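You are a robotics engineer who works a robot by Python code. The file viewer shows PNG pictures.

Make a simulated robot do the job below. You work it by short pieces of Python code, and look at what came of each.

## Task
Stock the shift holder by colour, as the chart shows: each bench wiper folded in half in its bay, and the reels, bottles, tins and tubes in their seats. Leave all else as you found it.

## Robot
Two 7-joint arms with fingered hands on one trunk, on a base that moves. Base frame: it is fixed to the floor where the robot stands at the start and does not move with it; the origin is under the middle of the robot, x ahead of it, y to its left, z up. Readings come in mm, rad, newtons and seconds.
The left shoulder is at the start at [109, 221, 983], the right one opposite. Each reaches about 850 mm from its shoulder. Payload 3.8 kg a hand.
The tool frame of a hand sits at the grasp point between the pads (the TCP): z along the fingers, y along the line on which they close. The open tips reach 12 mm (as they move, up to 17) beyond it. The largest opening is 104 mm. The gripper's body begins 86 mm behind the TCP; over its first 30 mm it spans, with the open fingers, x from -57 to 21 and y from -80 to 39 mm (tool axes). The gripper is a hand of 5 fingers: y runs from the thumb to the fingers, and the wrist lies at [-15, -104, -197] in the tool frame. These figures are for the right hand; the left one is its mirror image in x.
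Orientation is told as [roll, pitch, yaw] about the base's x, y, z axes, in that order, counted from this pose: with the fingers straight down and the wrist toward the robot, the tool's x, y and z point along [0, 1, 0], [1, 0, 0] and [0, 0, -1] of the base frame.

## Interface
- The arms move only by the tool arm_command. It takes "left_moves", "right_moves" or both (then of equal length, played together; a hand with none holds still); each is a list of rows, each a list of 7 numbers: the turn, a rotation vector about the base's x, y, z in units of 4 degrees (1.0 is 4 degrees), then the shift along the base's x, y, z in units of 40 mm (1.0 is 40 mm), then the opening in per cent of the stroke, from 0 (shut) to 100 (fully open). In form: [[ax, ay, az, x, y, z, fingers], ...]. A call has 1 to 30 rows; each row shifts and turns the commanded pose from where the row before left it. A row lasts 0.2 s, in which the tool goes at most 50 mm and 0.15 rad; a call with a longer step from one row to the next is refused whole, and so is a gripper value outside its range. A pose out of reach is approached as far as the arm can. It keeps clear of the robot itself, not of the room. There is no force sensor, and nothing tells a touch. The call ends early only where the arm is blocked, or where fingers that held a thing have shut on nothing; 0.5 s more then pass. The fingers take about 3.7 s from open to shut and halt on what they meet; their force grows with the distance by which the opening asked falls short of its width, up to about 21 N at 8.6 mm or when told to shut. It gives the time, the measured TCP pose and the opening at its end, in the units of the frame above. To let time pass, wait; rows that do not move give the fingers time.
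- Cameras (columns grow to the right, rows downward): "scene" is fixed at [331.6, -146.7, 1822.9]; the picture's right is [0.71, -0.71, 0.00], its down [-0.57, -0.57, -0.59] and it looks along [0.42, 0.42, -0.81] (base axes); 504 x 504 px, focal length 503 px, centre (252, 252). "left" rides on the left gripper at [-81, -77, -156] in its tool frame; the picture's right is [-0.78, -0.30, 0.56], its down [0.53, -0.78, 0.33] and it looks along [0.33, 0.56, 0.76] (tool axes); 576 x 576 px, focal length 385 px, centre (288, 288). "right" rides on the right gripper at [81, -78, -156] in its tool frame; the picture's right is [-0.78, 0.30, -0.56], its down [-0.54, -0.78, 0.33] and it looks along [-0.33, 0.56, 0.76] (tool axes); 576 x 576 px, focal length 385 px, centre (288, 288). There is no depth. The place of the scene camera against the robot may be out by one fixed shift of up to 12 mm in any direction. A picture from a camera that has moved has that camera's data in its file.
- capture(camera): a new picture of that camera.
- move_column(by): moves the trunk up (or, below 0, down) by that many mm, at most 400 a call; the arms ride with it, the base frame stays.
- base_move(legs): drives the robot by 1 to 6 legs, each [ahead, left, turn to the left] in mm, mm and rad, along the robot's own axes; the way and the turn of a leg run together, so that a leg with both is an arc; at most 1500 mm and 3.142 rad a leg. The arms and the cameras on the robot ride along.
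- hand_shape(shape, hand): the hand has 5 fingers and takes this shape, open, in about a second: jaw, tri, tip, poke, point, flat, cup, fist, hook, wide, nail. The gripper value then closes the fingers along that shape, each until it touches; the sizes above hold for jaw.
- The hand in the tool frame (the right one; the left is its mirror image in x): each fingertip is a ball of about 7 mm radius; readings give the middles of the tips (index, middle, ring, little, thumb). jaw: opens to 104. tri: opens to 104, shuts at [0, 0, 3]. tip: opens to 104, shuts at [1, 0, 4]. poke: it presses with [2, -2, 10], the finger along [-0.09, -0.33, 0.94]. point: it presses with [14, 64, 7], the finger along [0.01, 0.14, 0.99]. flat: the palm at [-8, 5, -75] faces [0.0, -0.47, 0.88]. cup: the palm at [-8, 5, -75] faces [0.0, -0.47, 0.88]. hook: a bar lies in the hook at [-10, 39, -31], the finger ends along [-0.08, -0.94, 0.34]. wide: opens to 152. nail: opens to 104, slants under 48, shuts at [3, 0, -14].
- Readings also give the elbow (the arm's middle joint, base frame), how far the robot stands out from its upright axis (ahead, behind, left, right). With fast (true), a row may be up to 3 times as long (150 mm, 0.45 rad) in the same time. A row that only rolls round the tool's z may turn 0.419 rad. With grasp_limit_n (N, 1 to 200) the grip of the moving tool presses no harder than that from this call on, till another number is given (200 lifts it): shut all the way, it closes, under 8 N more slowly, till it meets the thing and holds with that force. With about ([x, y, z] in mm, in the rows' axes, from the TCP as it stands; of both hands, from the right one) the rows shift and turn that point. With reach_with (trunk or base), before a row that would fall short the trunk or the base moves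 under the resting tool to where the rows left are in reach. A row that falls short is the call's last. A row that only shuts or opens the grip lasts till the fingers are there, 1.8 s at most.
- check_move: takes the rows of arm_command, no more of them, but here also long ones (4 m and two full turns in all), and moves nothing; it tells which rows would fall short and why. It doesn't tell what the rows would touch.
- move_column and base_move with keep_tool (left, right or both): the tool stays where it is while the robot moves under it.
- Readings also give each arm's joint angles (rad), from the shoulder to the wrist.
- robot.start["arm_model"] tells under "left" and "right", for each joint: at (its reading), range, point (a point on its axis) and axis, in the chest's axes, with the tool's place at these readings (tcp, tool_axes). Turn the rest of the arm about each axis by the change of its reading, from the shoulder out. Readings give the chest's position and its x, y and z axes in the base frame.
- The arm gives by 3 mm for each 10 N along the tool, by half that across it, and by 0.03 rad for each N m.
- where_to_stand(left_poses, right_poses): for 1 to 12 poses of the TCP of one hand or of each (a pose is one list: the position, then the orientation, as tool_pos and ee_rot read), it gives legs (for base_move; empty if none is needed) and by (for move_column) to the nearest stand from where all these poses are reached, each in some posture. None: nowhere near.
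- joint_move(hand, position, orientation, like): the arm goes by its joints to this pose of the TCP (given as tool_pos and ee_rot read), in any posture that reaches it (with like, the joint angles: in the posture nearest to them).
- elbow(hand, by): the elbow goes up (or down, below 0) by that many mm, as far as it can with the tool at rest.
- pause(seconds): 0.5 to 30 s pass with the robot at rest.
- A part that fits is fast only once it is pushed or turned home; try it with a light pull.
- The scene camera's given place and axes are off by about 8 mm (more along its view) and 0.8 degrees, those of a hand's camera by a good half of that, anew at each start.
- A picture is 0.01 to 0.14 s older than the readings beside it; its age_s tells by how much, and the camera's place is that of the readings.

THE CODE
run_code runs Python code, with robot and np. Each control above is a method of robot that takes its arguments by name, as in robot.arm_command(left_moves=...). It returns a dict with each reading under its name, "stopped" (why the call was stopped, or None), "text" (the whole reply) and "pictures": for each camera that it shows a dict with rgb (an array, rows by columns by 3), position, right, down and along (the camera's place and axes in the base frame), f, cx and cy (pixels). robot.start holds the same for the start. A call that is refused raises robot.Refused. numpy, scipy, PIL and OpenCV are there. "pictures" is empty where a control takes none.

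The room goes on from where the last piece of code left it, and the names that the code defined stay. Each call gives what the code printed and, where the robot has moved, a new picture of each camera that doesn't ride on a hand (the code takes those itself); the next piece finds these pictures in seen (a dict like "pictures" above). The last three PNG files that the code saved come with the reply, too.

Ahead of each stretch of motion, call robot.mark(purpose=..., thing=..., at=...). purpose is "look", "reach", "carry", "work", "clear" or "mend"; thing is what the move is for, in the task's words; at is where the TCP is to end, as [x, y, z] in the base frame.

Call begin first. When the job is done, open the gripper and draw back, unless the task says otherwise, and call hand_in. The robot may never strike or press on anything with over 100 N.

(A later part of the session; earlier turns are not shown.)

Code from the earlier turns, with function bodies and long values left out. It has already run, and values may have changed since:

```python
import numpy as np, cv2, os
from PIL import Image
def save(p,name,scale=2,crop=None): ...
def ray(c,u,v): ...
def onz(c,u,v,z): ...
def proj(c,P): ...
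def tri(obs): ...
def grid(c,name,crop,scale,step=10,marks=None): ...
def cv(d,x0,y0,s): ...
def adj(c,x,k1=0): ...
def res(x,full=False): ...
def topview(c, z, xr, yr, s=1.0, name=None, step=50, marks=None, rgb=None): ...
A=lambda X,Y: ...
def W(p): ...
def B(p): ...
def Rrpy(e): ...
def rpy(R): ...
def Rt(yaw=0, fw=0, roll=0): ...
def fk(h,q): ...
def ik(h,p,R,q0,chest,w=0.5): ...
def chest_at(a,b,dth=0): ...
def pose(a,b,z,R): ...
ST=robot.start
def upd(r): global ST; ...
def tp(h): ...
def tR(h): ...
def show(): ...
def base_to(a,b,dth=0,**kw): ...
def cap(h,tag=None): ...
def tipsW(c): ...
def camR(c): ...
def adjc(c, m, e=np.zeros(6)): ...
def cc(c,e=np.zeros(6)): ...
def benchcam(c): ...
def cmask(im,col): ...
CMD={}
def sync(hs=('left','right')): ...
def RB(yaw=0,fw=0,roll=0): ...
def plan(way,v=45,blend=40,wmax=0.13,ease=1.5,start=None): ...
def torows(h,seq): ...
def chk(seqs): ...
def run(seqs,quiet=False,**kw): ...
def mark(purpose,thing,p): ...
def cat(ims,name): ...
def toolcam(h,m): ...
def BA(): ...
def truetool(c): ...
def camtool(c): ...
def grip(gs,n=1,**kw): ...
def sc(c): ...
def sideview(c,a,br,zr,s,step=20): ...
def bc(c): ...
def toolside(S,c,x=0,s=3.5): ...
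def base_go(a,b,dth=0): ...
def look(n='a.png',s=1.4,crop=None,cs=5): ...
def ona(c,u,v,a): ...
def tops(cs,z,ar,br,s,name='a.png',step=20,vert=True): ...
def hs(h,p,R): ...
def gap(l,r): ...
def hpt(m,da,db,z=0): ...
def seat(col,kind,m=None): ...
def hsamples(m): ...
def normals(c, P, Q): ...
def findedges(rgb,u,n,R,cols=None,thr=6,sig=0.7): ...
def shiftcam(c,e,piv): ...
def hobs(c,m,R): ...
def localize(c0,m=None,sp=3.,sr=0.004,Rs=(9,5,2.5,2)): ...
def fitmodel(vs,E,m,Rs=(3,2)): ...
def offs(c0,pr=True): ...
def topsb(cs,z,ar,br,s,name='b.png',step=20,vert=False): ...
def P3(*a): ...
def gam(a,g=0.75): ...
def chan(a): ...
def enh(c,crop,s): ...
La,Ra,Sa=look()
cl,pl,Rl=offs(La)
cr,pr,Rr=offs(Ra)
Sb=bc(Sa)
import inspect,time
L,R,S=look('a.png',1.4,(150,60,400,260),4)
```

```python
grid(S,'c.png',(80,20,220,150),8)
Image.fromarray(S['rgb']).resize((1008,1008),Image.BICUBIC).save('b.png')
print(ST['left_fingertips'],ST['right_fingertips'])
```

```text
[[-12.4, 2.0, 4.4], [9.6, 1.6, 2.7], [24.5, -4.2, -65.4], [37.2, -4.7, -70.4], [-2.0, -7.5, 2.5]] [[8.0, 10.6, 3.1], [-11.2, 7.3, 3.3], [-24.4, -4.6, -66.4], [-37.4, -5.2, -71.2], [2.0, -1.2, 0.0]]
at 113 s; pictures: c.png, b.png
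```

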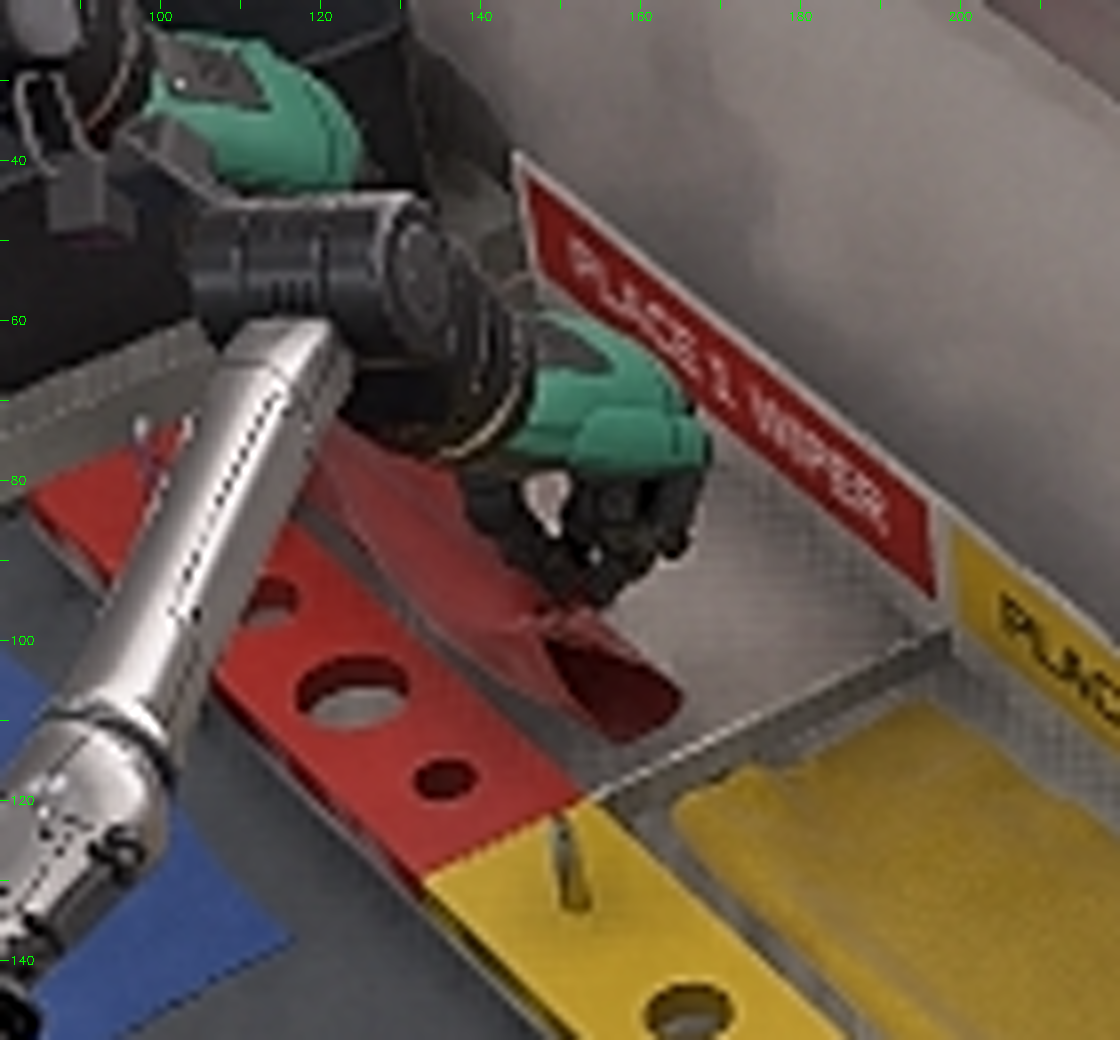

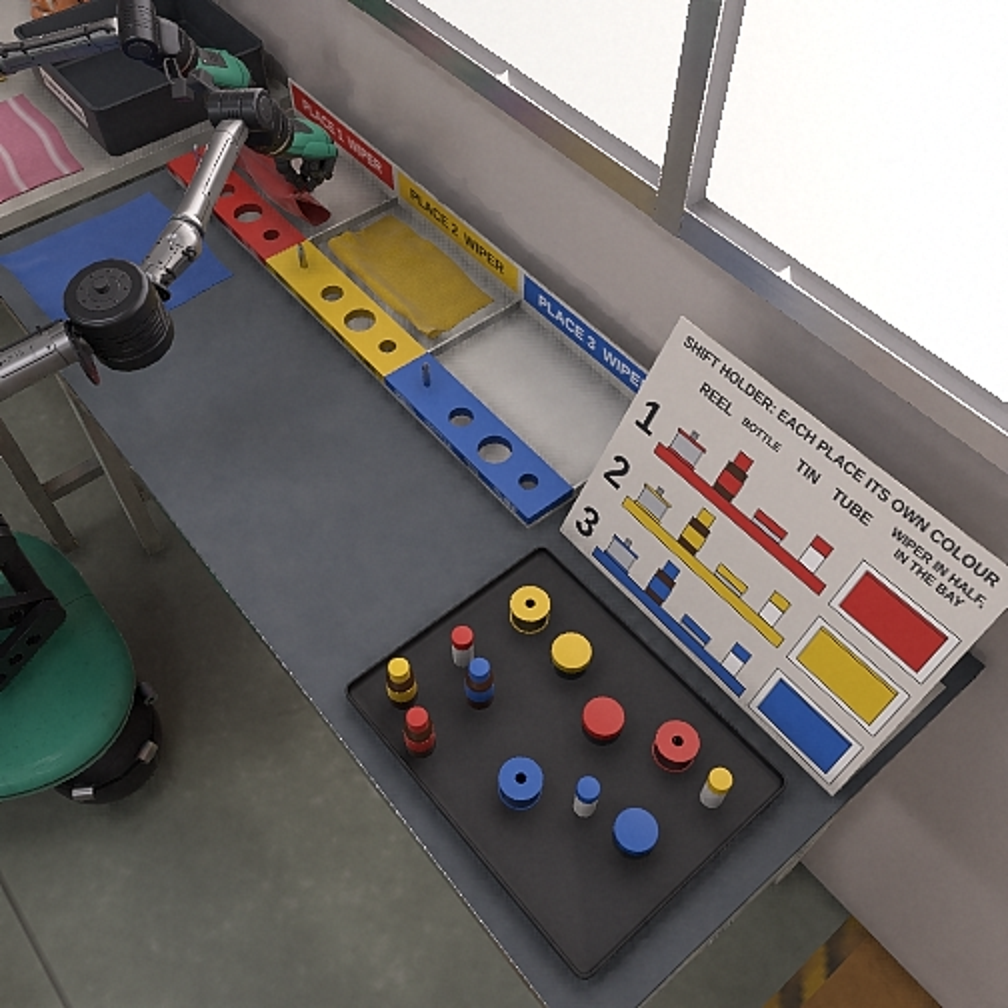

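```python
way={'left':[((950,1215,868),RB(-11,8,10),0),((968,1215,848),RB(-11,14,8),0),((976,1215,828),RB(-11,18,6),0)],
     'right':[((950,1031,869),RB(11,8,7),0),((972,1031,848),RB(11,14,4),0),((981,1031,827),RB(11,18,2),0)]}
sq=plan(way,v=16,blend=12)
print([gap((l[0],l[1]),(r[0],r[1]))[0] for l,r in zip(sq['left'],sq['right'])])
r=chk(sq)
```

```text
[np.float64(24.5), np.float64(25.9), np.float64(26.9), np.float64(26.7), np.float64(26.8), np.float64(27.6), np.float64(28.0)]
7 rows: every row is in reach
left fingertips at the last pose, as now bent (base frame): [[1096.0, 1095.0, 823.0], [1101.0, 1116.0, 826.0], [1078.0, 1131.0, 891.0], [1078.0, 1143.0, 897.0], [1089.0, 1107.0, 822.0]]
right fingertips at the last pose, as now bent (base frame): [[1093.0, 932.0, 828.0], [1091.0, 913.0, 826.0], [1060.0, 894.0, 888.0], [1059.0, 881.0, 892.0], [1080.0, 925.0, 827.0]]
at 113 s; pictures: scene
```

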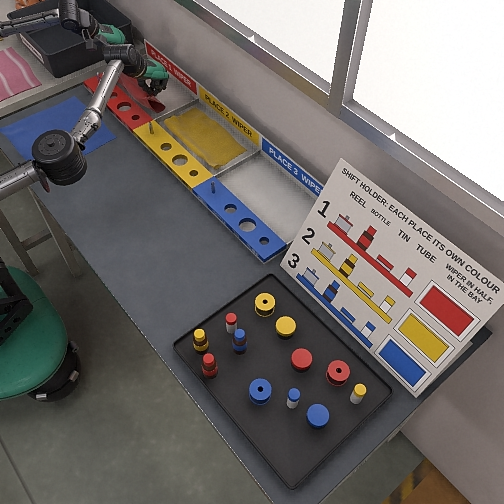

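```python
mark('work','red bench wiper',(981,1031,827))
r=run(sq)
L,R,S=look('a.png',1.4,(80,20,220,150),8)
```

```text
NOTE ["left joints allow a turn about the tool's z of: [0.873, -1.396]", "right joints allow a turn about the tool's z of: [0.873, -0.175]"]
left at [ 974.97 1213.31  829.4 ] err [-1.03 -1.69  1.4 ] rot [-0.02 -0.16 -0.24] w 0.0 t 115.0
right at [ 979.61 1030.51  827.7 ] err [-1.39 -0.49  0.7 ] rot [0.05 0.31 0.31] w 5.5 t 115.0
at 115 s; pictures: scene, a.png, c.png
```

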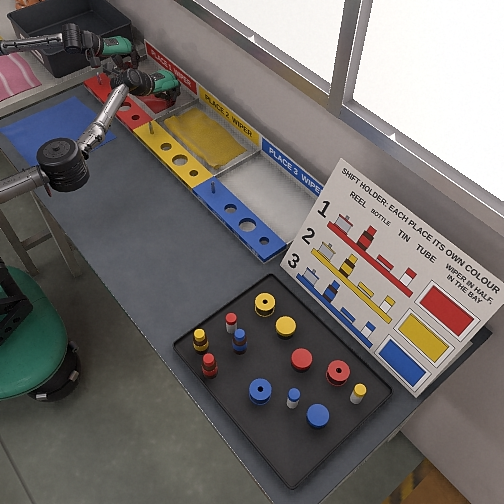

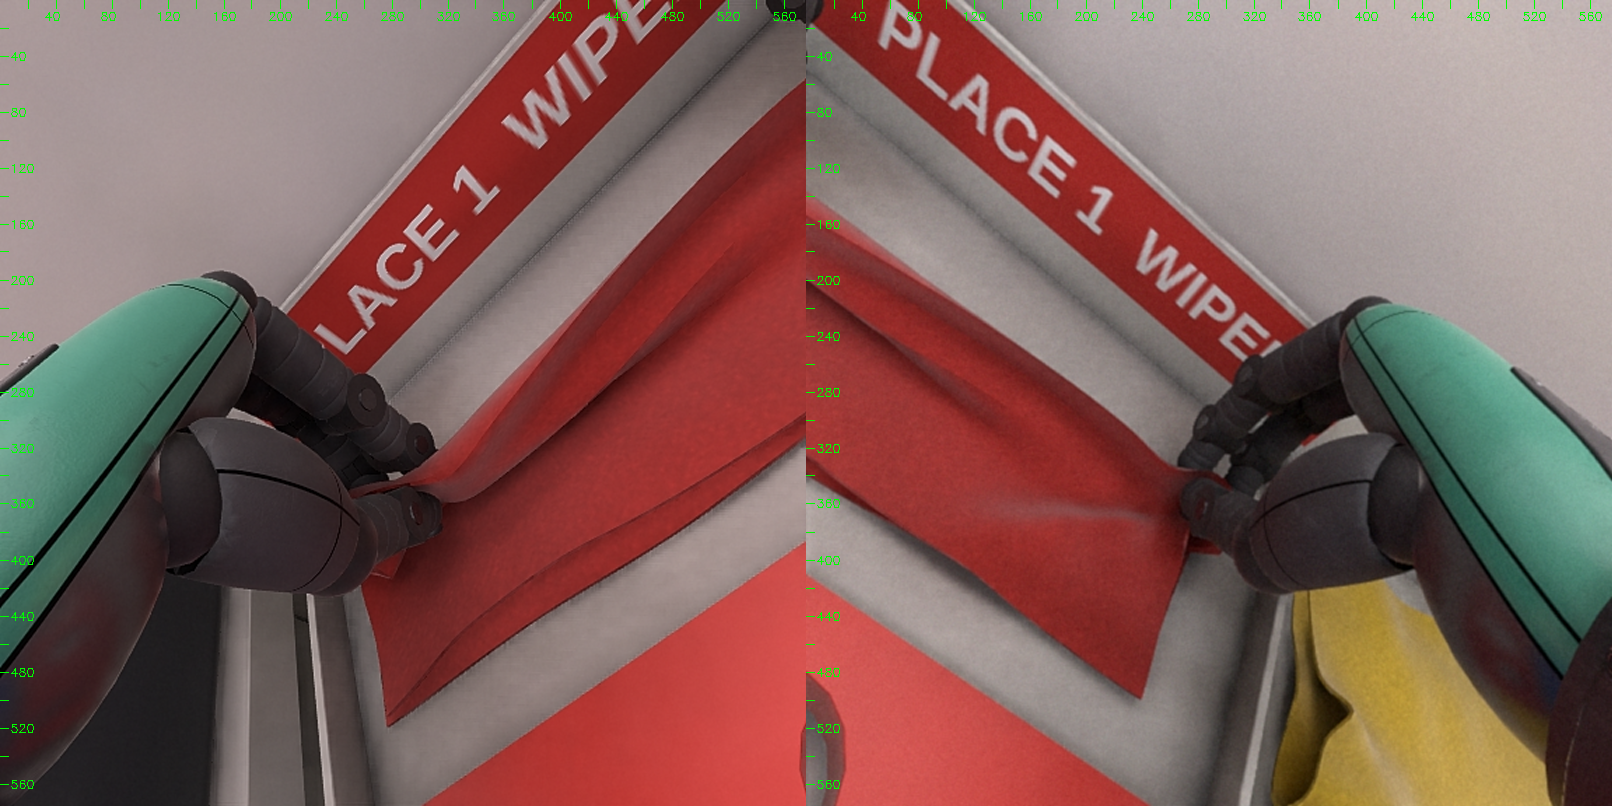

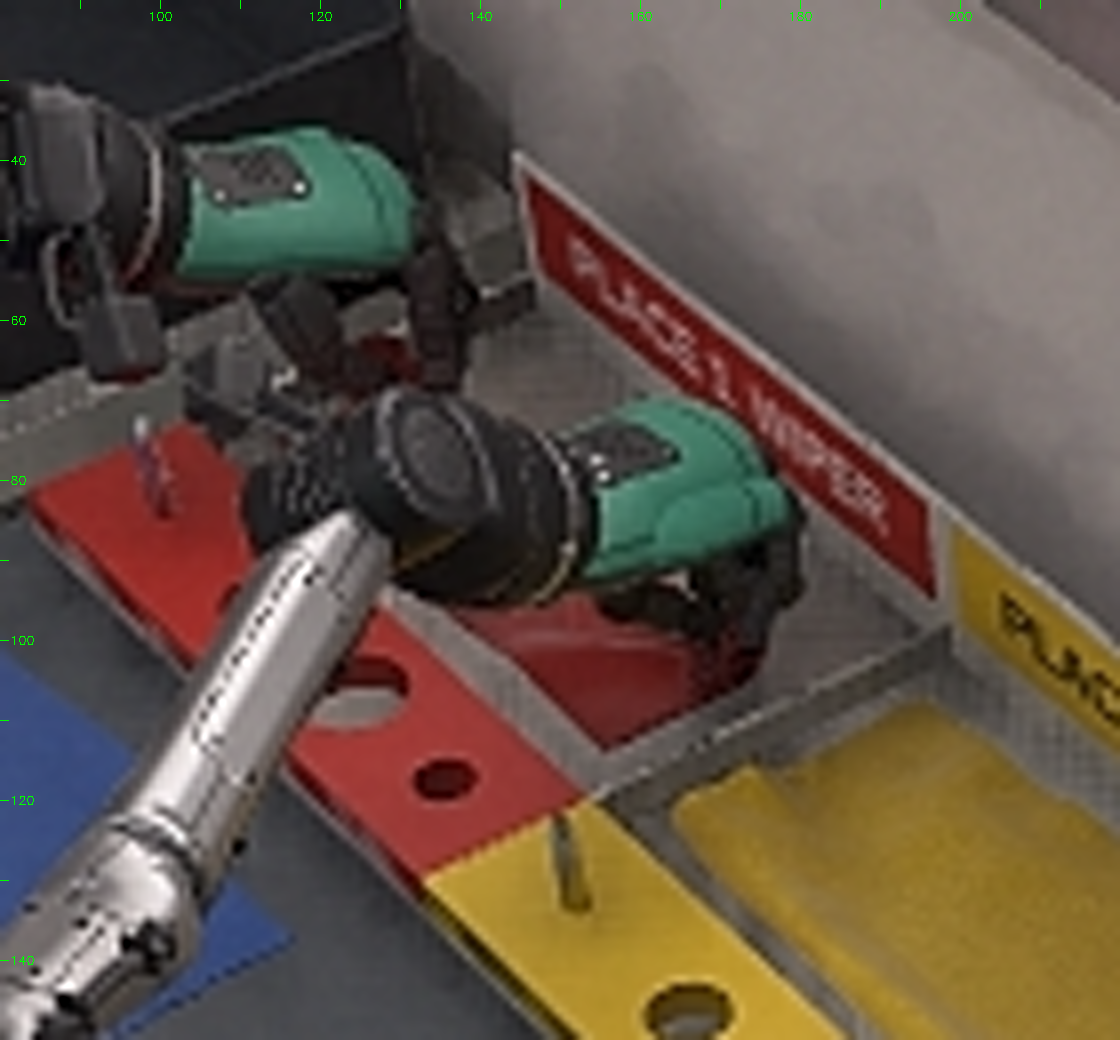

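```python
tops([L,R],807,(870,1070),(960,1290),4,'a.png')
```

```text
at 115 s; pictures: a.png
```

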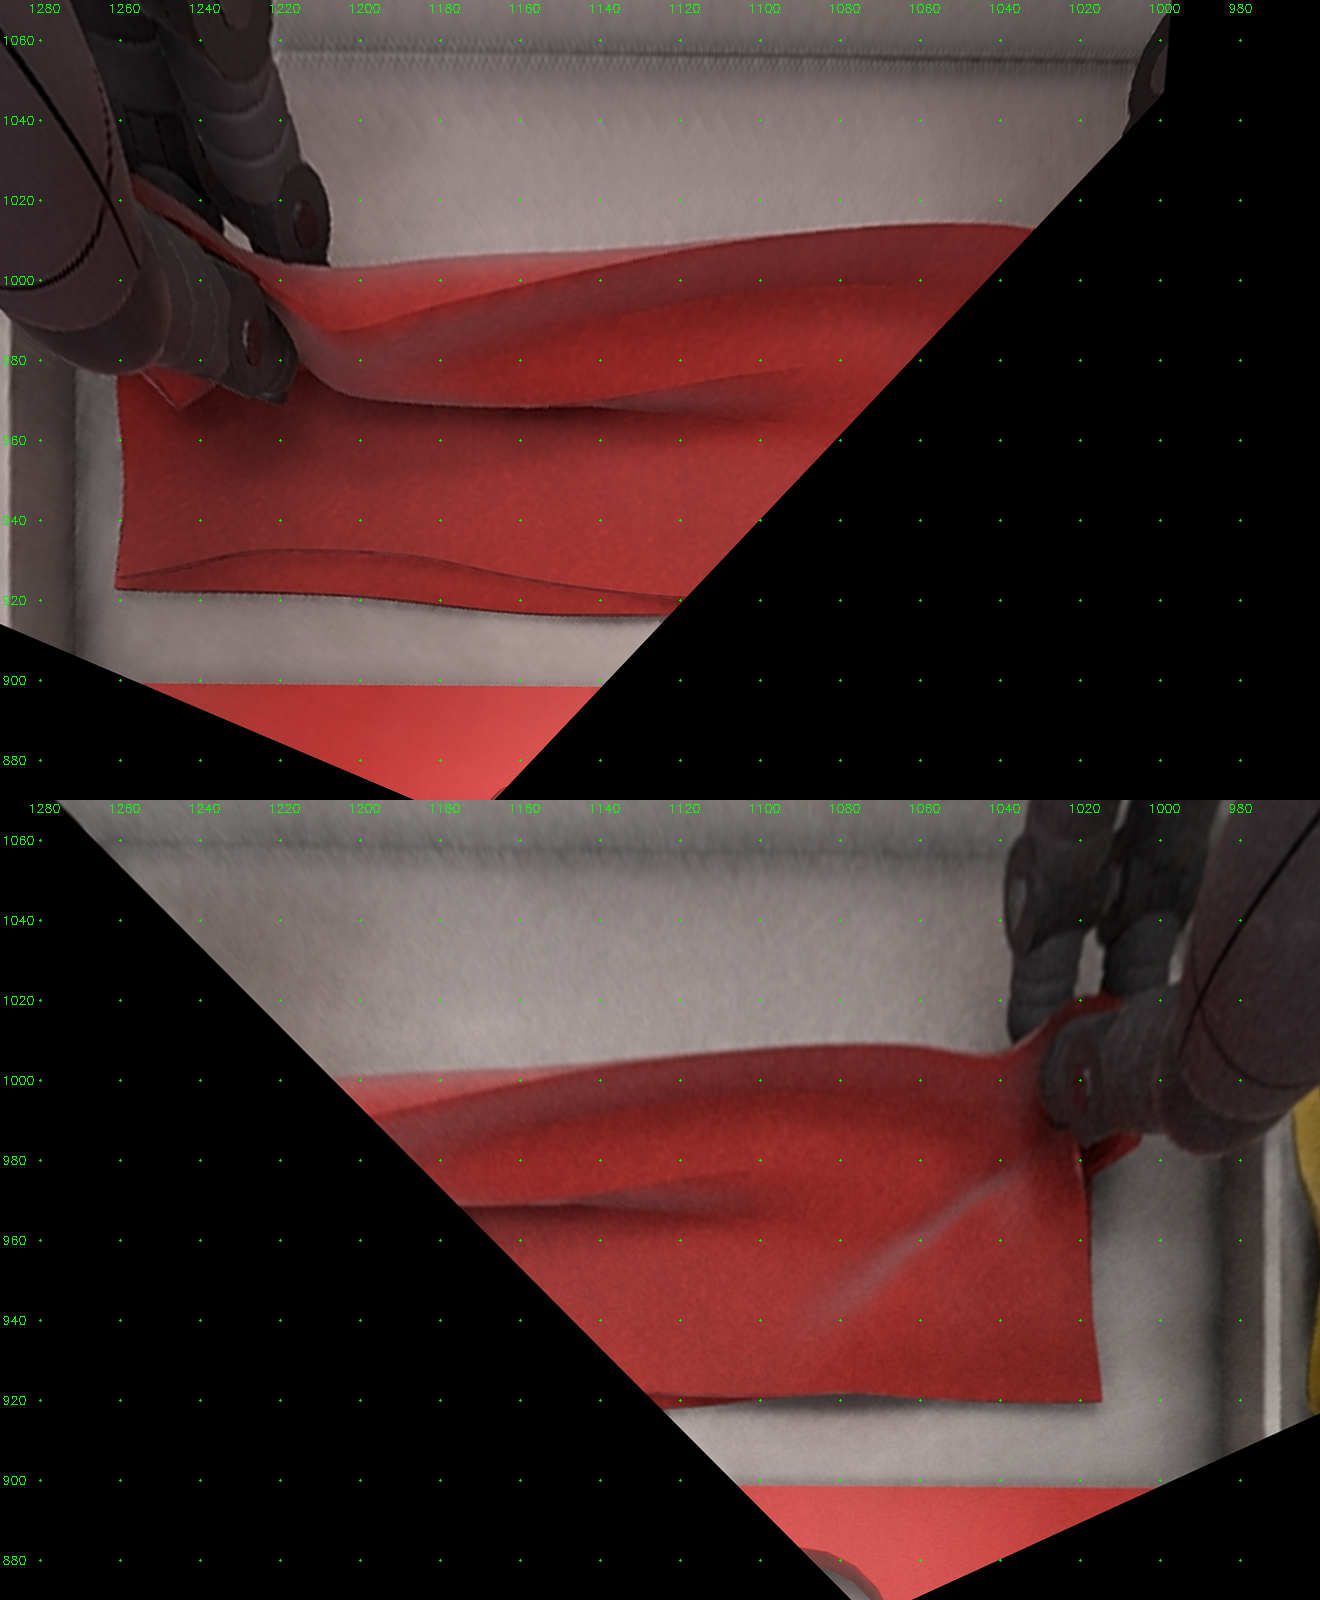

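```python
def thumb_fixed(h,pt,R,g):
    # TCP so that the thumb tip sits at pt
    return np.array(pt)-R@np.array([0,-8-52*g/100,3.])
seqs={}
for h,yaw,roll in(('left',-11,6),('right',11,2)):
    p0,R0,_=CMD[h]; t0=p0+R0@np.array([0,-8,3.]); s=[]
    for k,(g,fw,da,dz) in enumerate([(6,19.5,0,0),(12,22,0.5,0),(18,24.5,1,0),(24,27,2,0),(30,29,3,0),(36,31,5,0.5),(42,32,7,1),(47,32,9,1.5)]):
        Rk=RB(yaw,fw,roll); pt=t0+np.array([da,0,dz]); p=thumb_fixed(h,pt,Rk,g); s.append((p,Rk,g))
    seqs[h]=s; print(h,t0,s[-1][0],'finger',s[-1][0]+s[-1][1]@np.array([0,7+52*.47,4]))
print([gap((l[0],l[1]),(r[0],r[1]))[0] for l,r in zip(seqs['left'],seqs['right'])])
r=chk(seqs)
```

```text
left [ 969.5  1216.58  822.69] [1003.89 1211.33  843.91] finger [1032.21 1206.25  857.2 ]
right [ 974.42 1029.83  821.68] [1008.89 1034.67  842.91] finger [1037.11 1040.3   856.18]
[np.float64(28.1), np.float64(29.0), np.float64(29.9), np.float64(30.7), np.float64(31.1), np.float64(31.5), np.float64(31.2), np.float64(30.4)]
8 rows: every row is in reach
left fingertips at the last pose, as now bent (base frame): [[1125.0, 1088.0, 840.0], [1128.0, 1110.0, 843.0], [1092.0, 1129.0, 899.0], [1090.0, 1141.0, 904.0], [1118.0, 1100.0, 837.0]]
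right fingertips at the last pose, as now bent (base frame): [[1120.0, 933.0, 847.0], [1119.0, 914.0, 844.0], [1074.0, 893.0, 896.0], [1073.0, 881.0, 900.0], [1108.0, 926.0, 842.0]]
at 115 s; pictures: scene
```

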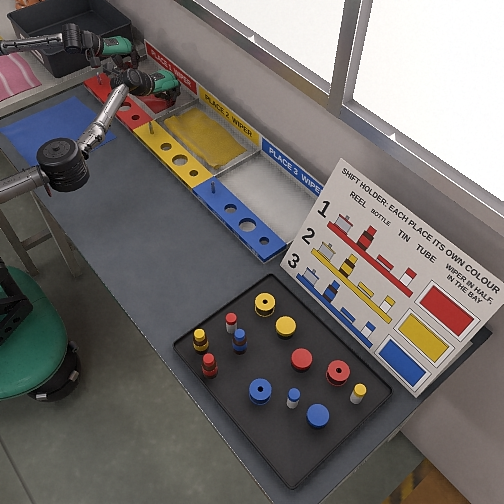

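```python
mark('clear','red bench wiper',seqs['right'][-1][0])
r=run(seqs)
L,R,S=look('a.png',1.4,(80,20,220,150),8)
```

```text
NOTE ["left joints allow a turn about the tool's z of: [0.349, -1.396]", "right joints allow a turn about the tool's z of: [1.047, -0.175]"]
left at [1003.88 1210.89  844.4 ] err [-0.01 -0.44  0.49] rot [-0.22  0.07 -0.22] w 45.0 t 117.0
right at [1008.62 1033.83  842.8 ] err [-0.26 -0.84 -0.11] rot [-0.06  0.31  0.04] w 47.1 t 117.0
at 117 s; pictures: scene, a.png, c.png
```

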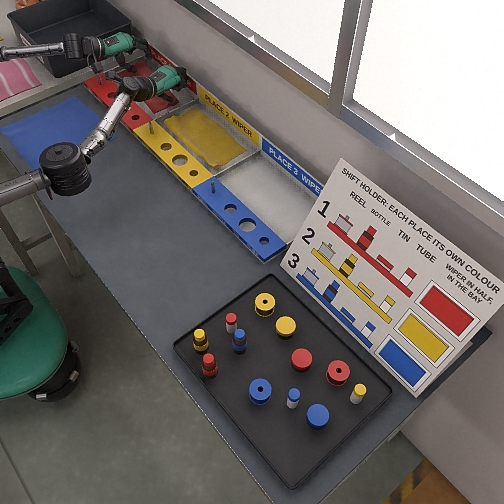

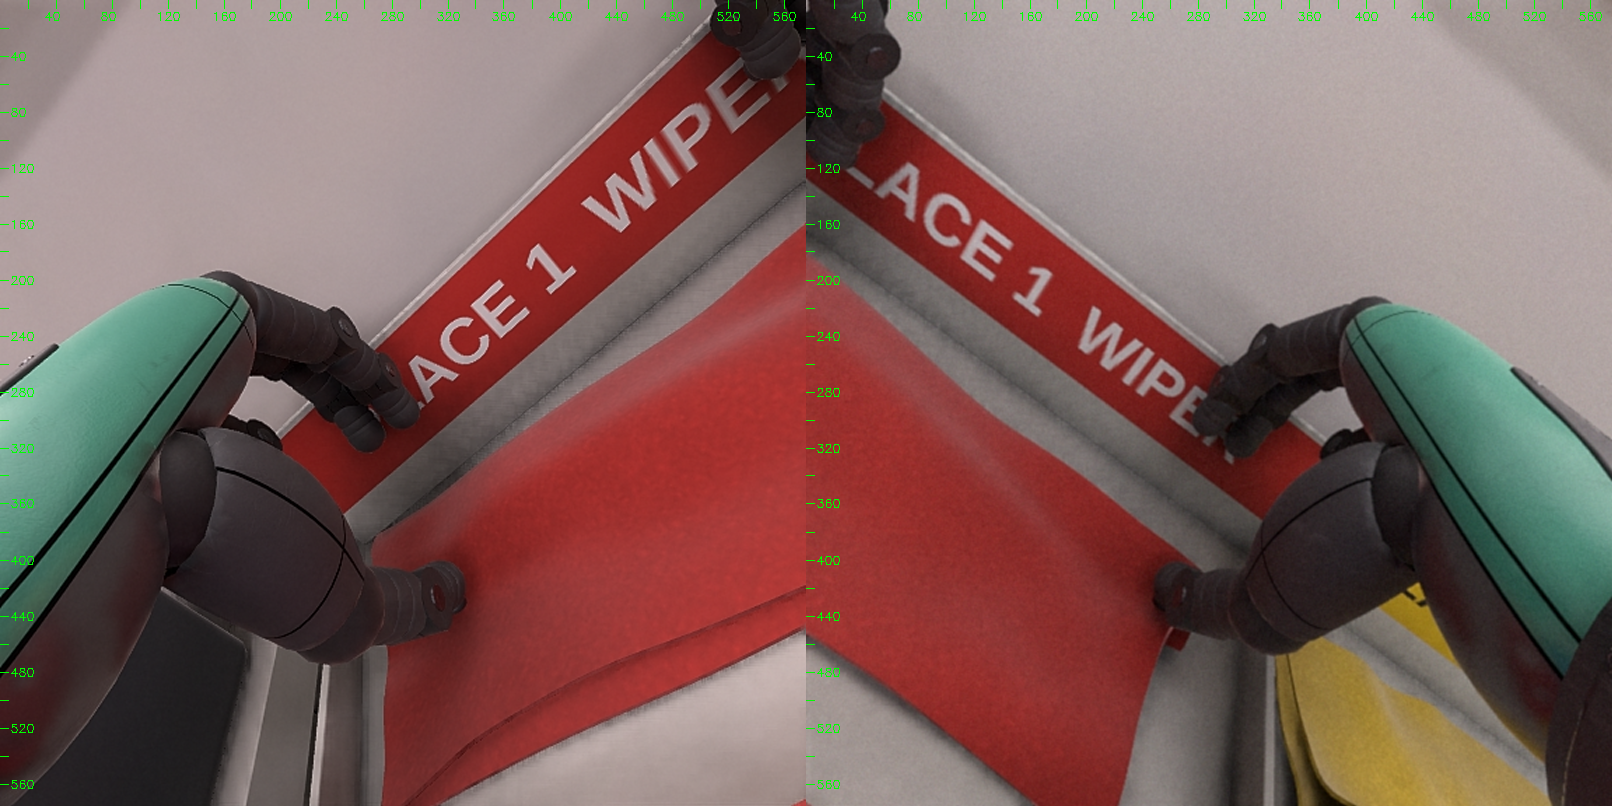

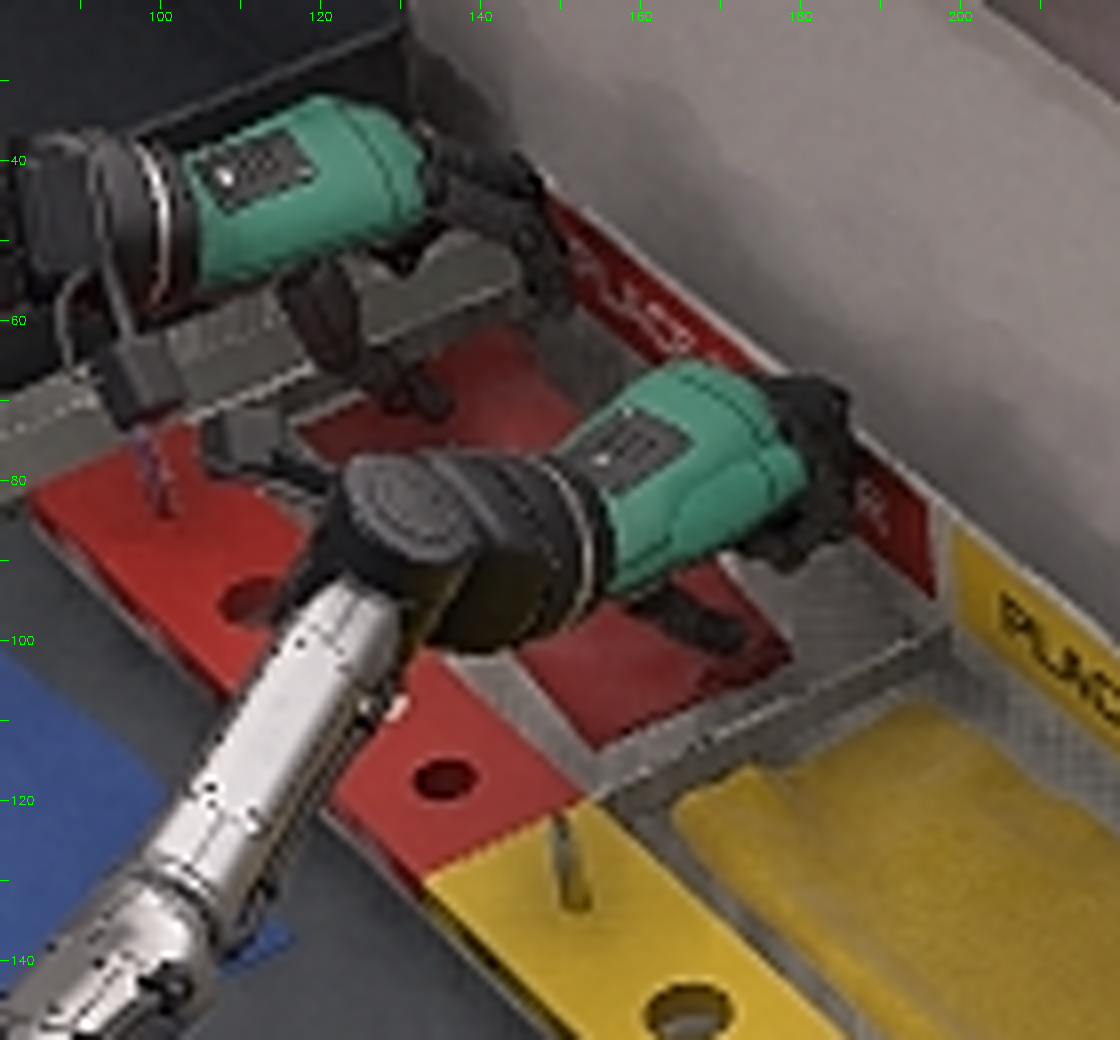

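```python
tops([L,R],809,(880,1070),(960,1290),4,'a.png')
R2=dict(R); R2['rgb']=gam(R['rgb'],0.7) if 'gam' in globals() else R['rgb']
grid(R,'b.png',(180,340,340,576),5,20)
grid(S,'c.png',(140,85,190,125),22,5)
```

```text
at 117 s; pictures: a.png, b.png, c.png
```

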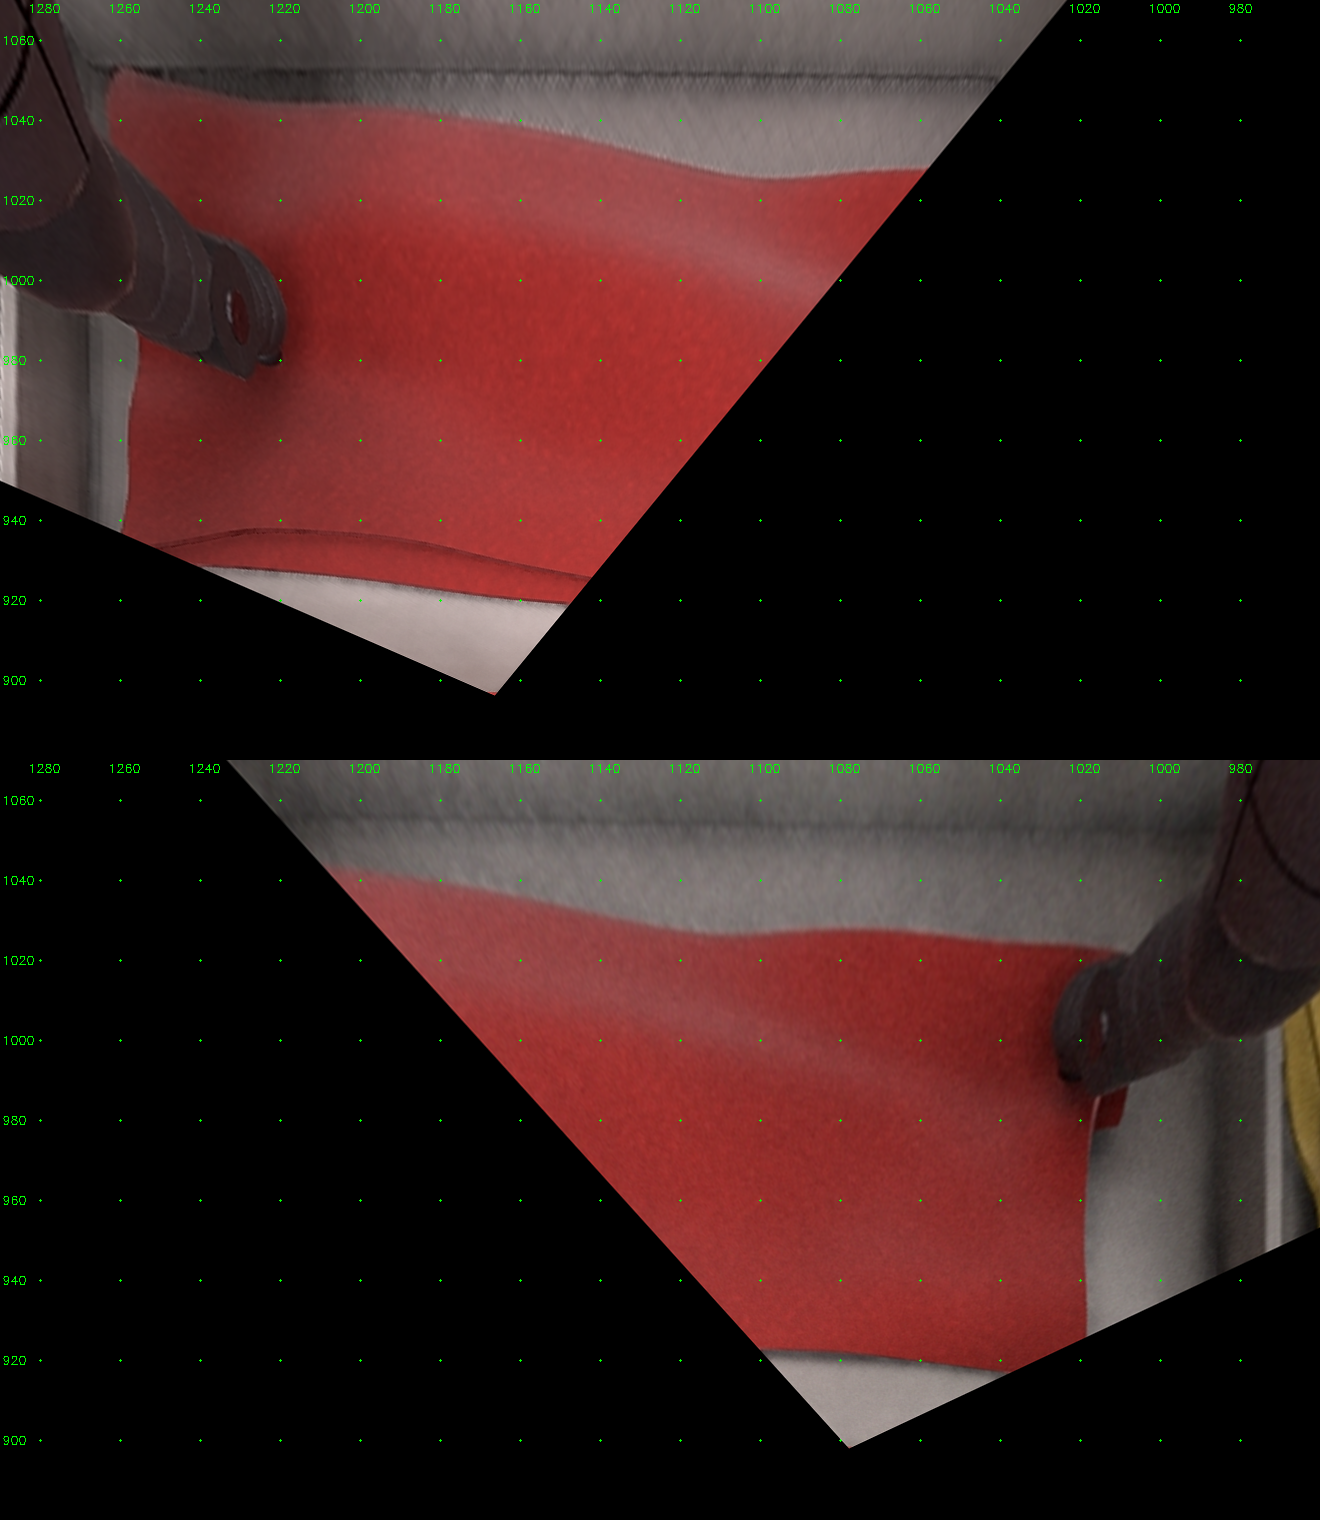

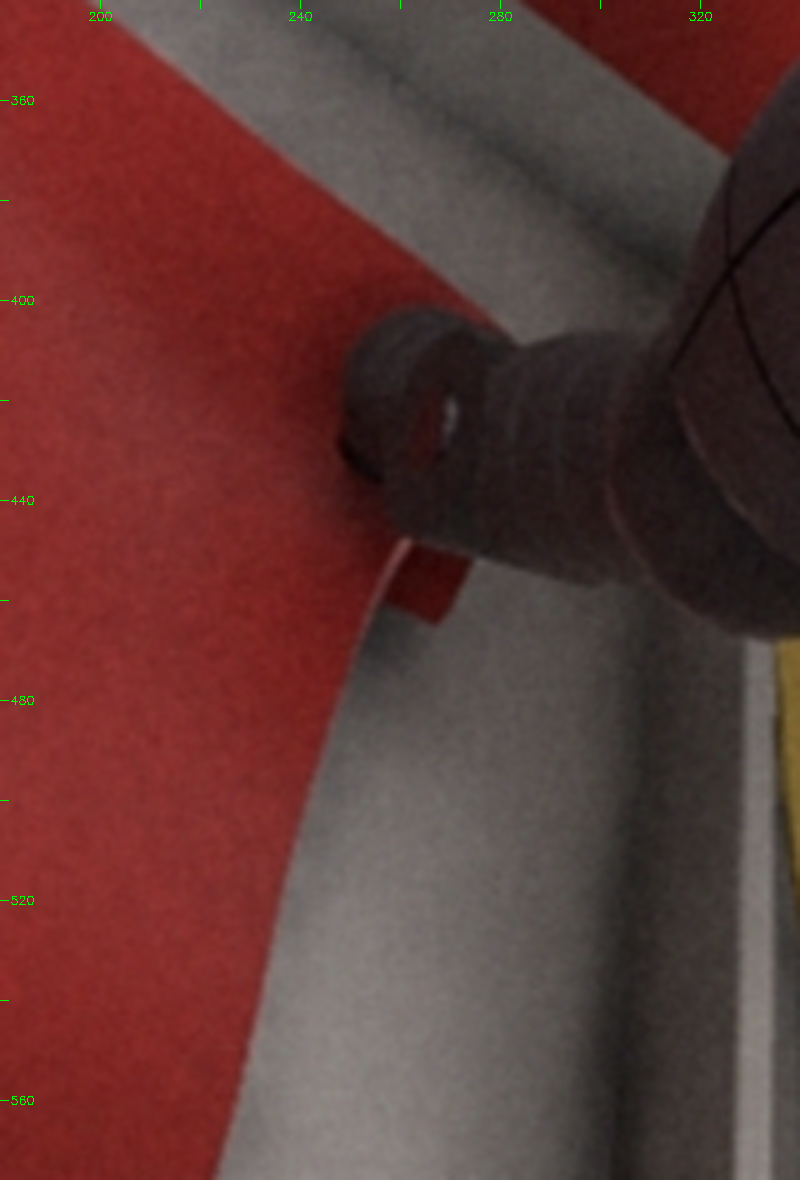

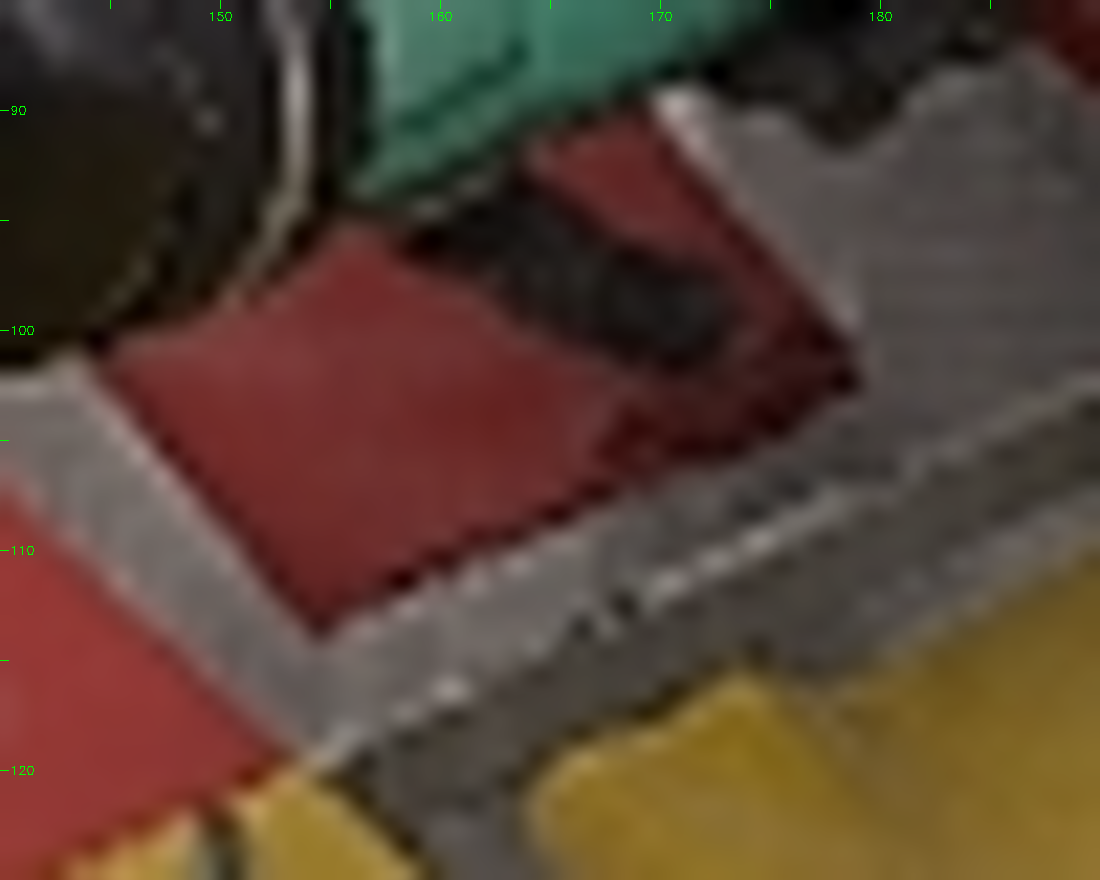

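```python
way={'left':[((998,1212,868),RB(-11,28,4),45),((950,1216,900),RB(-11,16,2),42)],
     'right':[((1002,1033,868),RB(11,28,2),45),((950,1026,900),RB(11,16,0),42)]}
sq=plan(way,v=28,blend=15)
print([gap((l[0],l[1]),(r[0],r[1]))[0] for l,r in zip(sq['left'],sq['right'])])
mark('clear','red bench wiper',(950,1026,900))
r=run(sq)
L,R,S=look('a.png',1.4,(80,20,220,150),8)
tops([L,R],809,(880,1070),(960,1290),4,'b.png')
```

```text
[np.float64(32.0), np.float64(35.5), np.float64(36.3), np.float64(36.6), np.float64(36.6)]
NOTE ["left joints allow a turn about the tool's z of: [1.047, -1.396]", "right joints allow a turn about the tool's z of: [1.047, -0.349]"]
left at [ 949.73 1215.31  900.8 ] err [-0.27 -0.69  0.8 ] rot [-0.   -0.04  0.04] w 42.9 t 118.5
right at [ 949.62 1024.98  900.  ] err [-0.38 -1.02  0.  ] rot [0.07 0.2  0.07] w 45.0 t 118.5
at 118 s; pictures: scene, a.png, c.png, b.png
```

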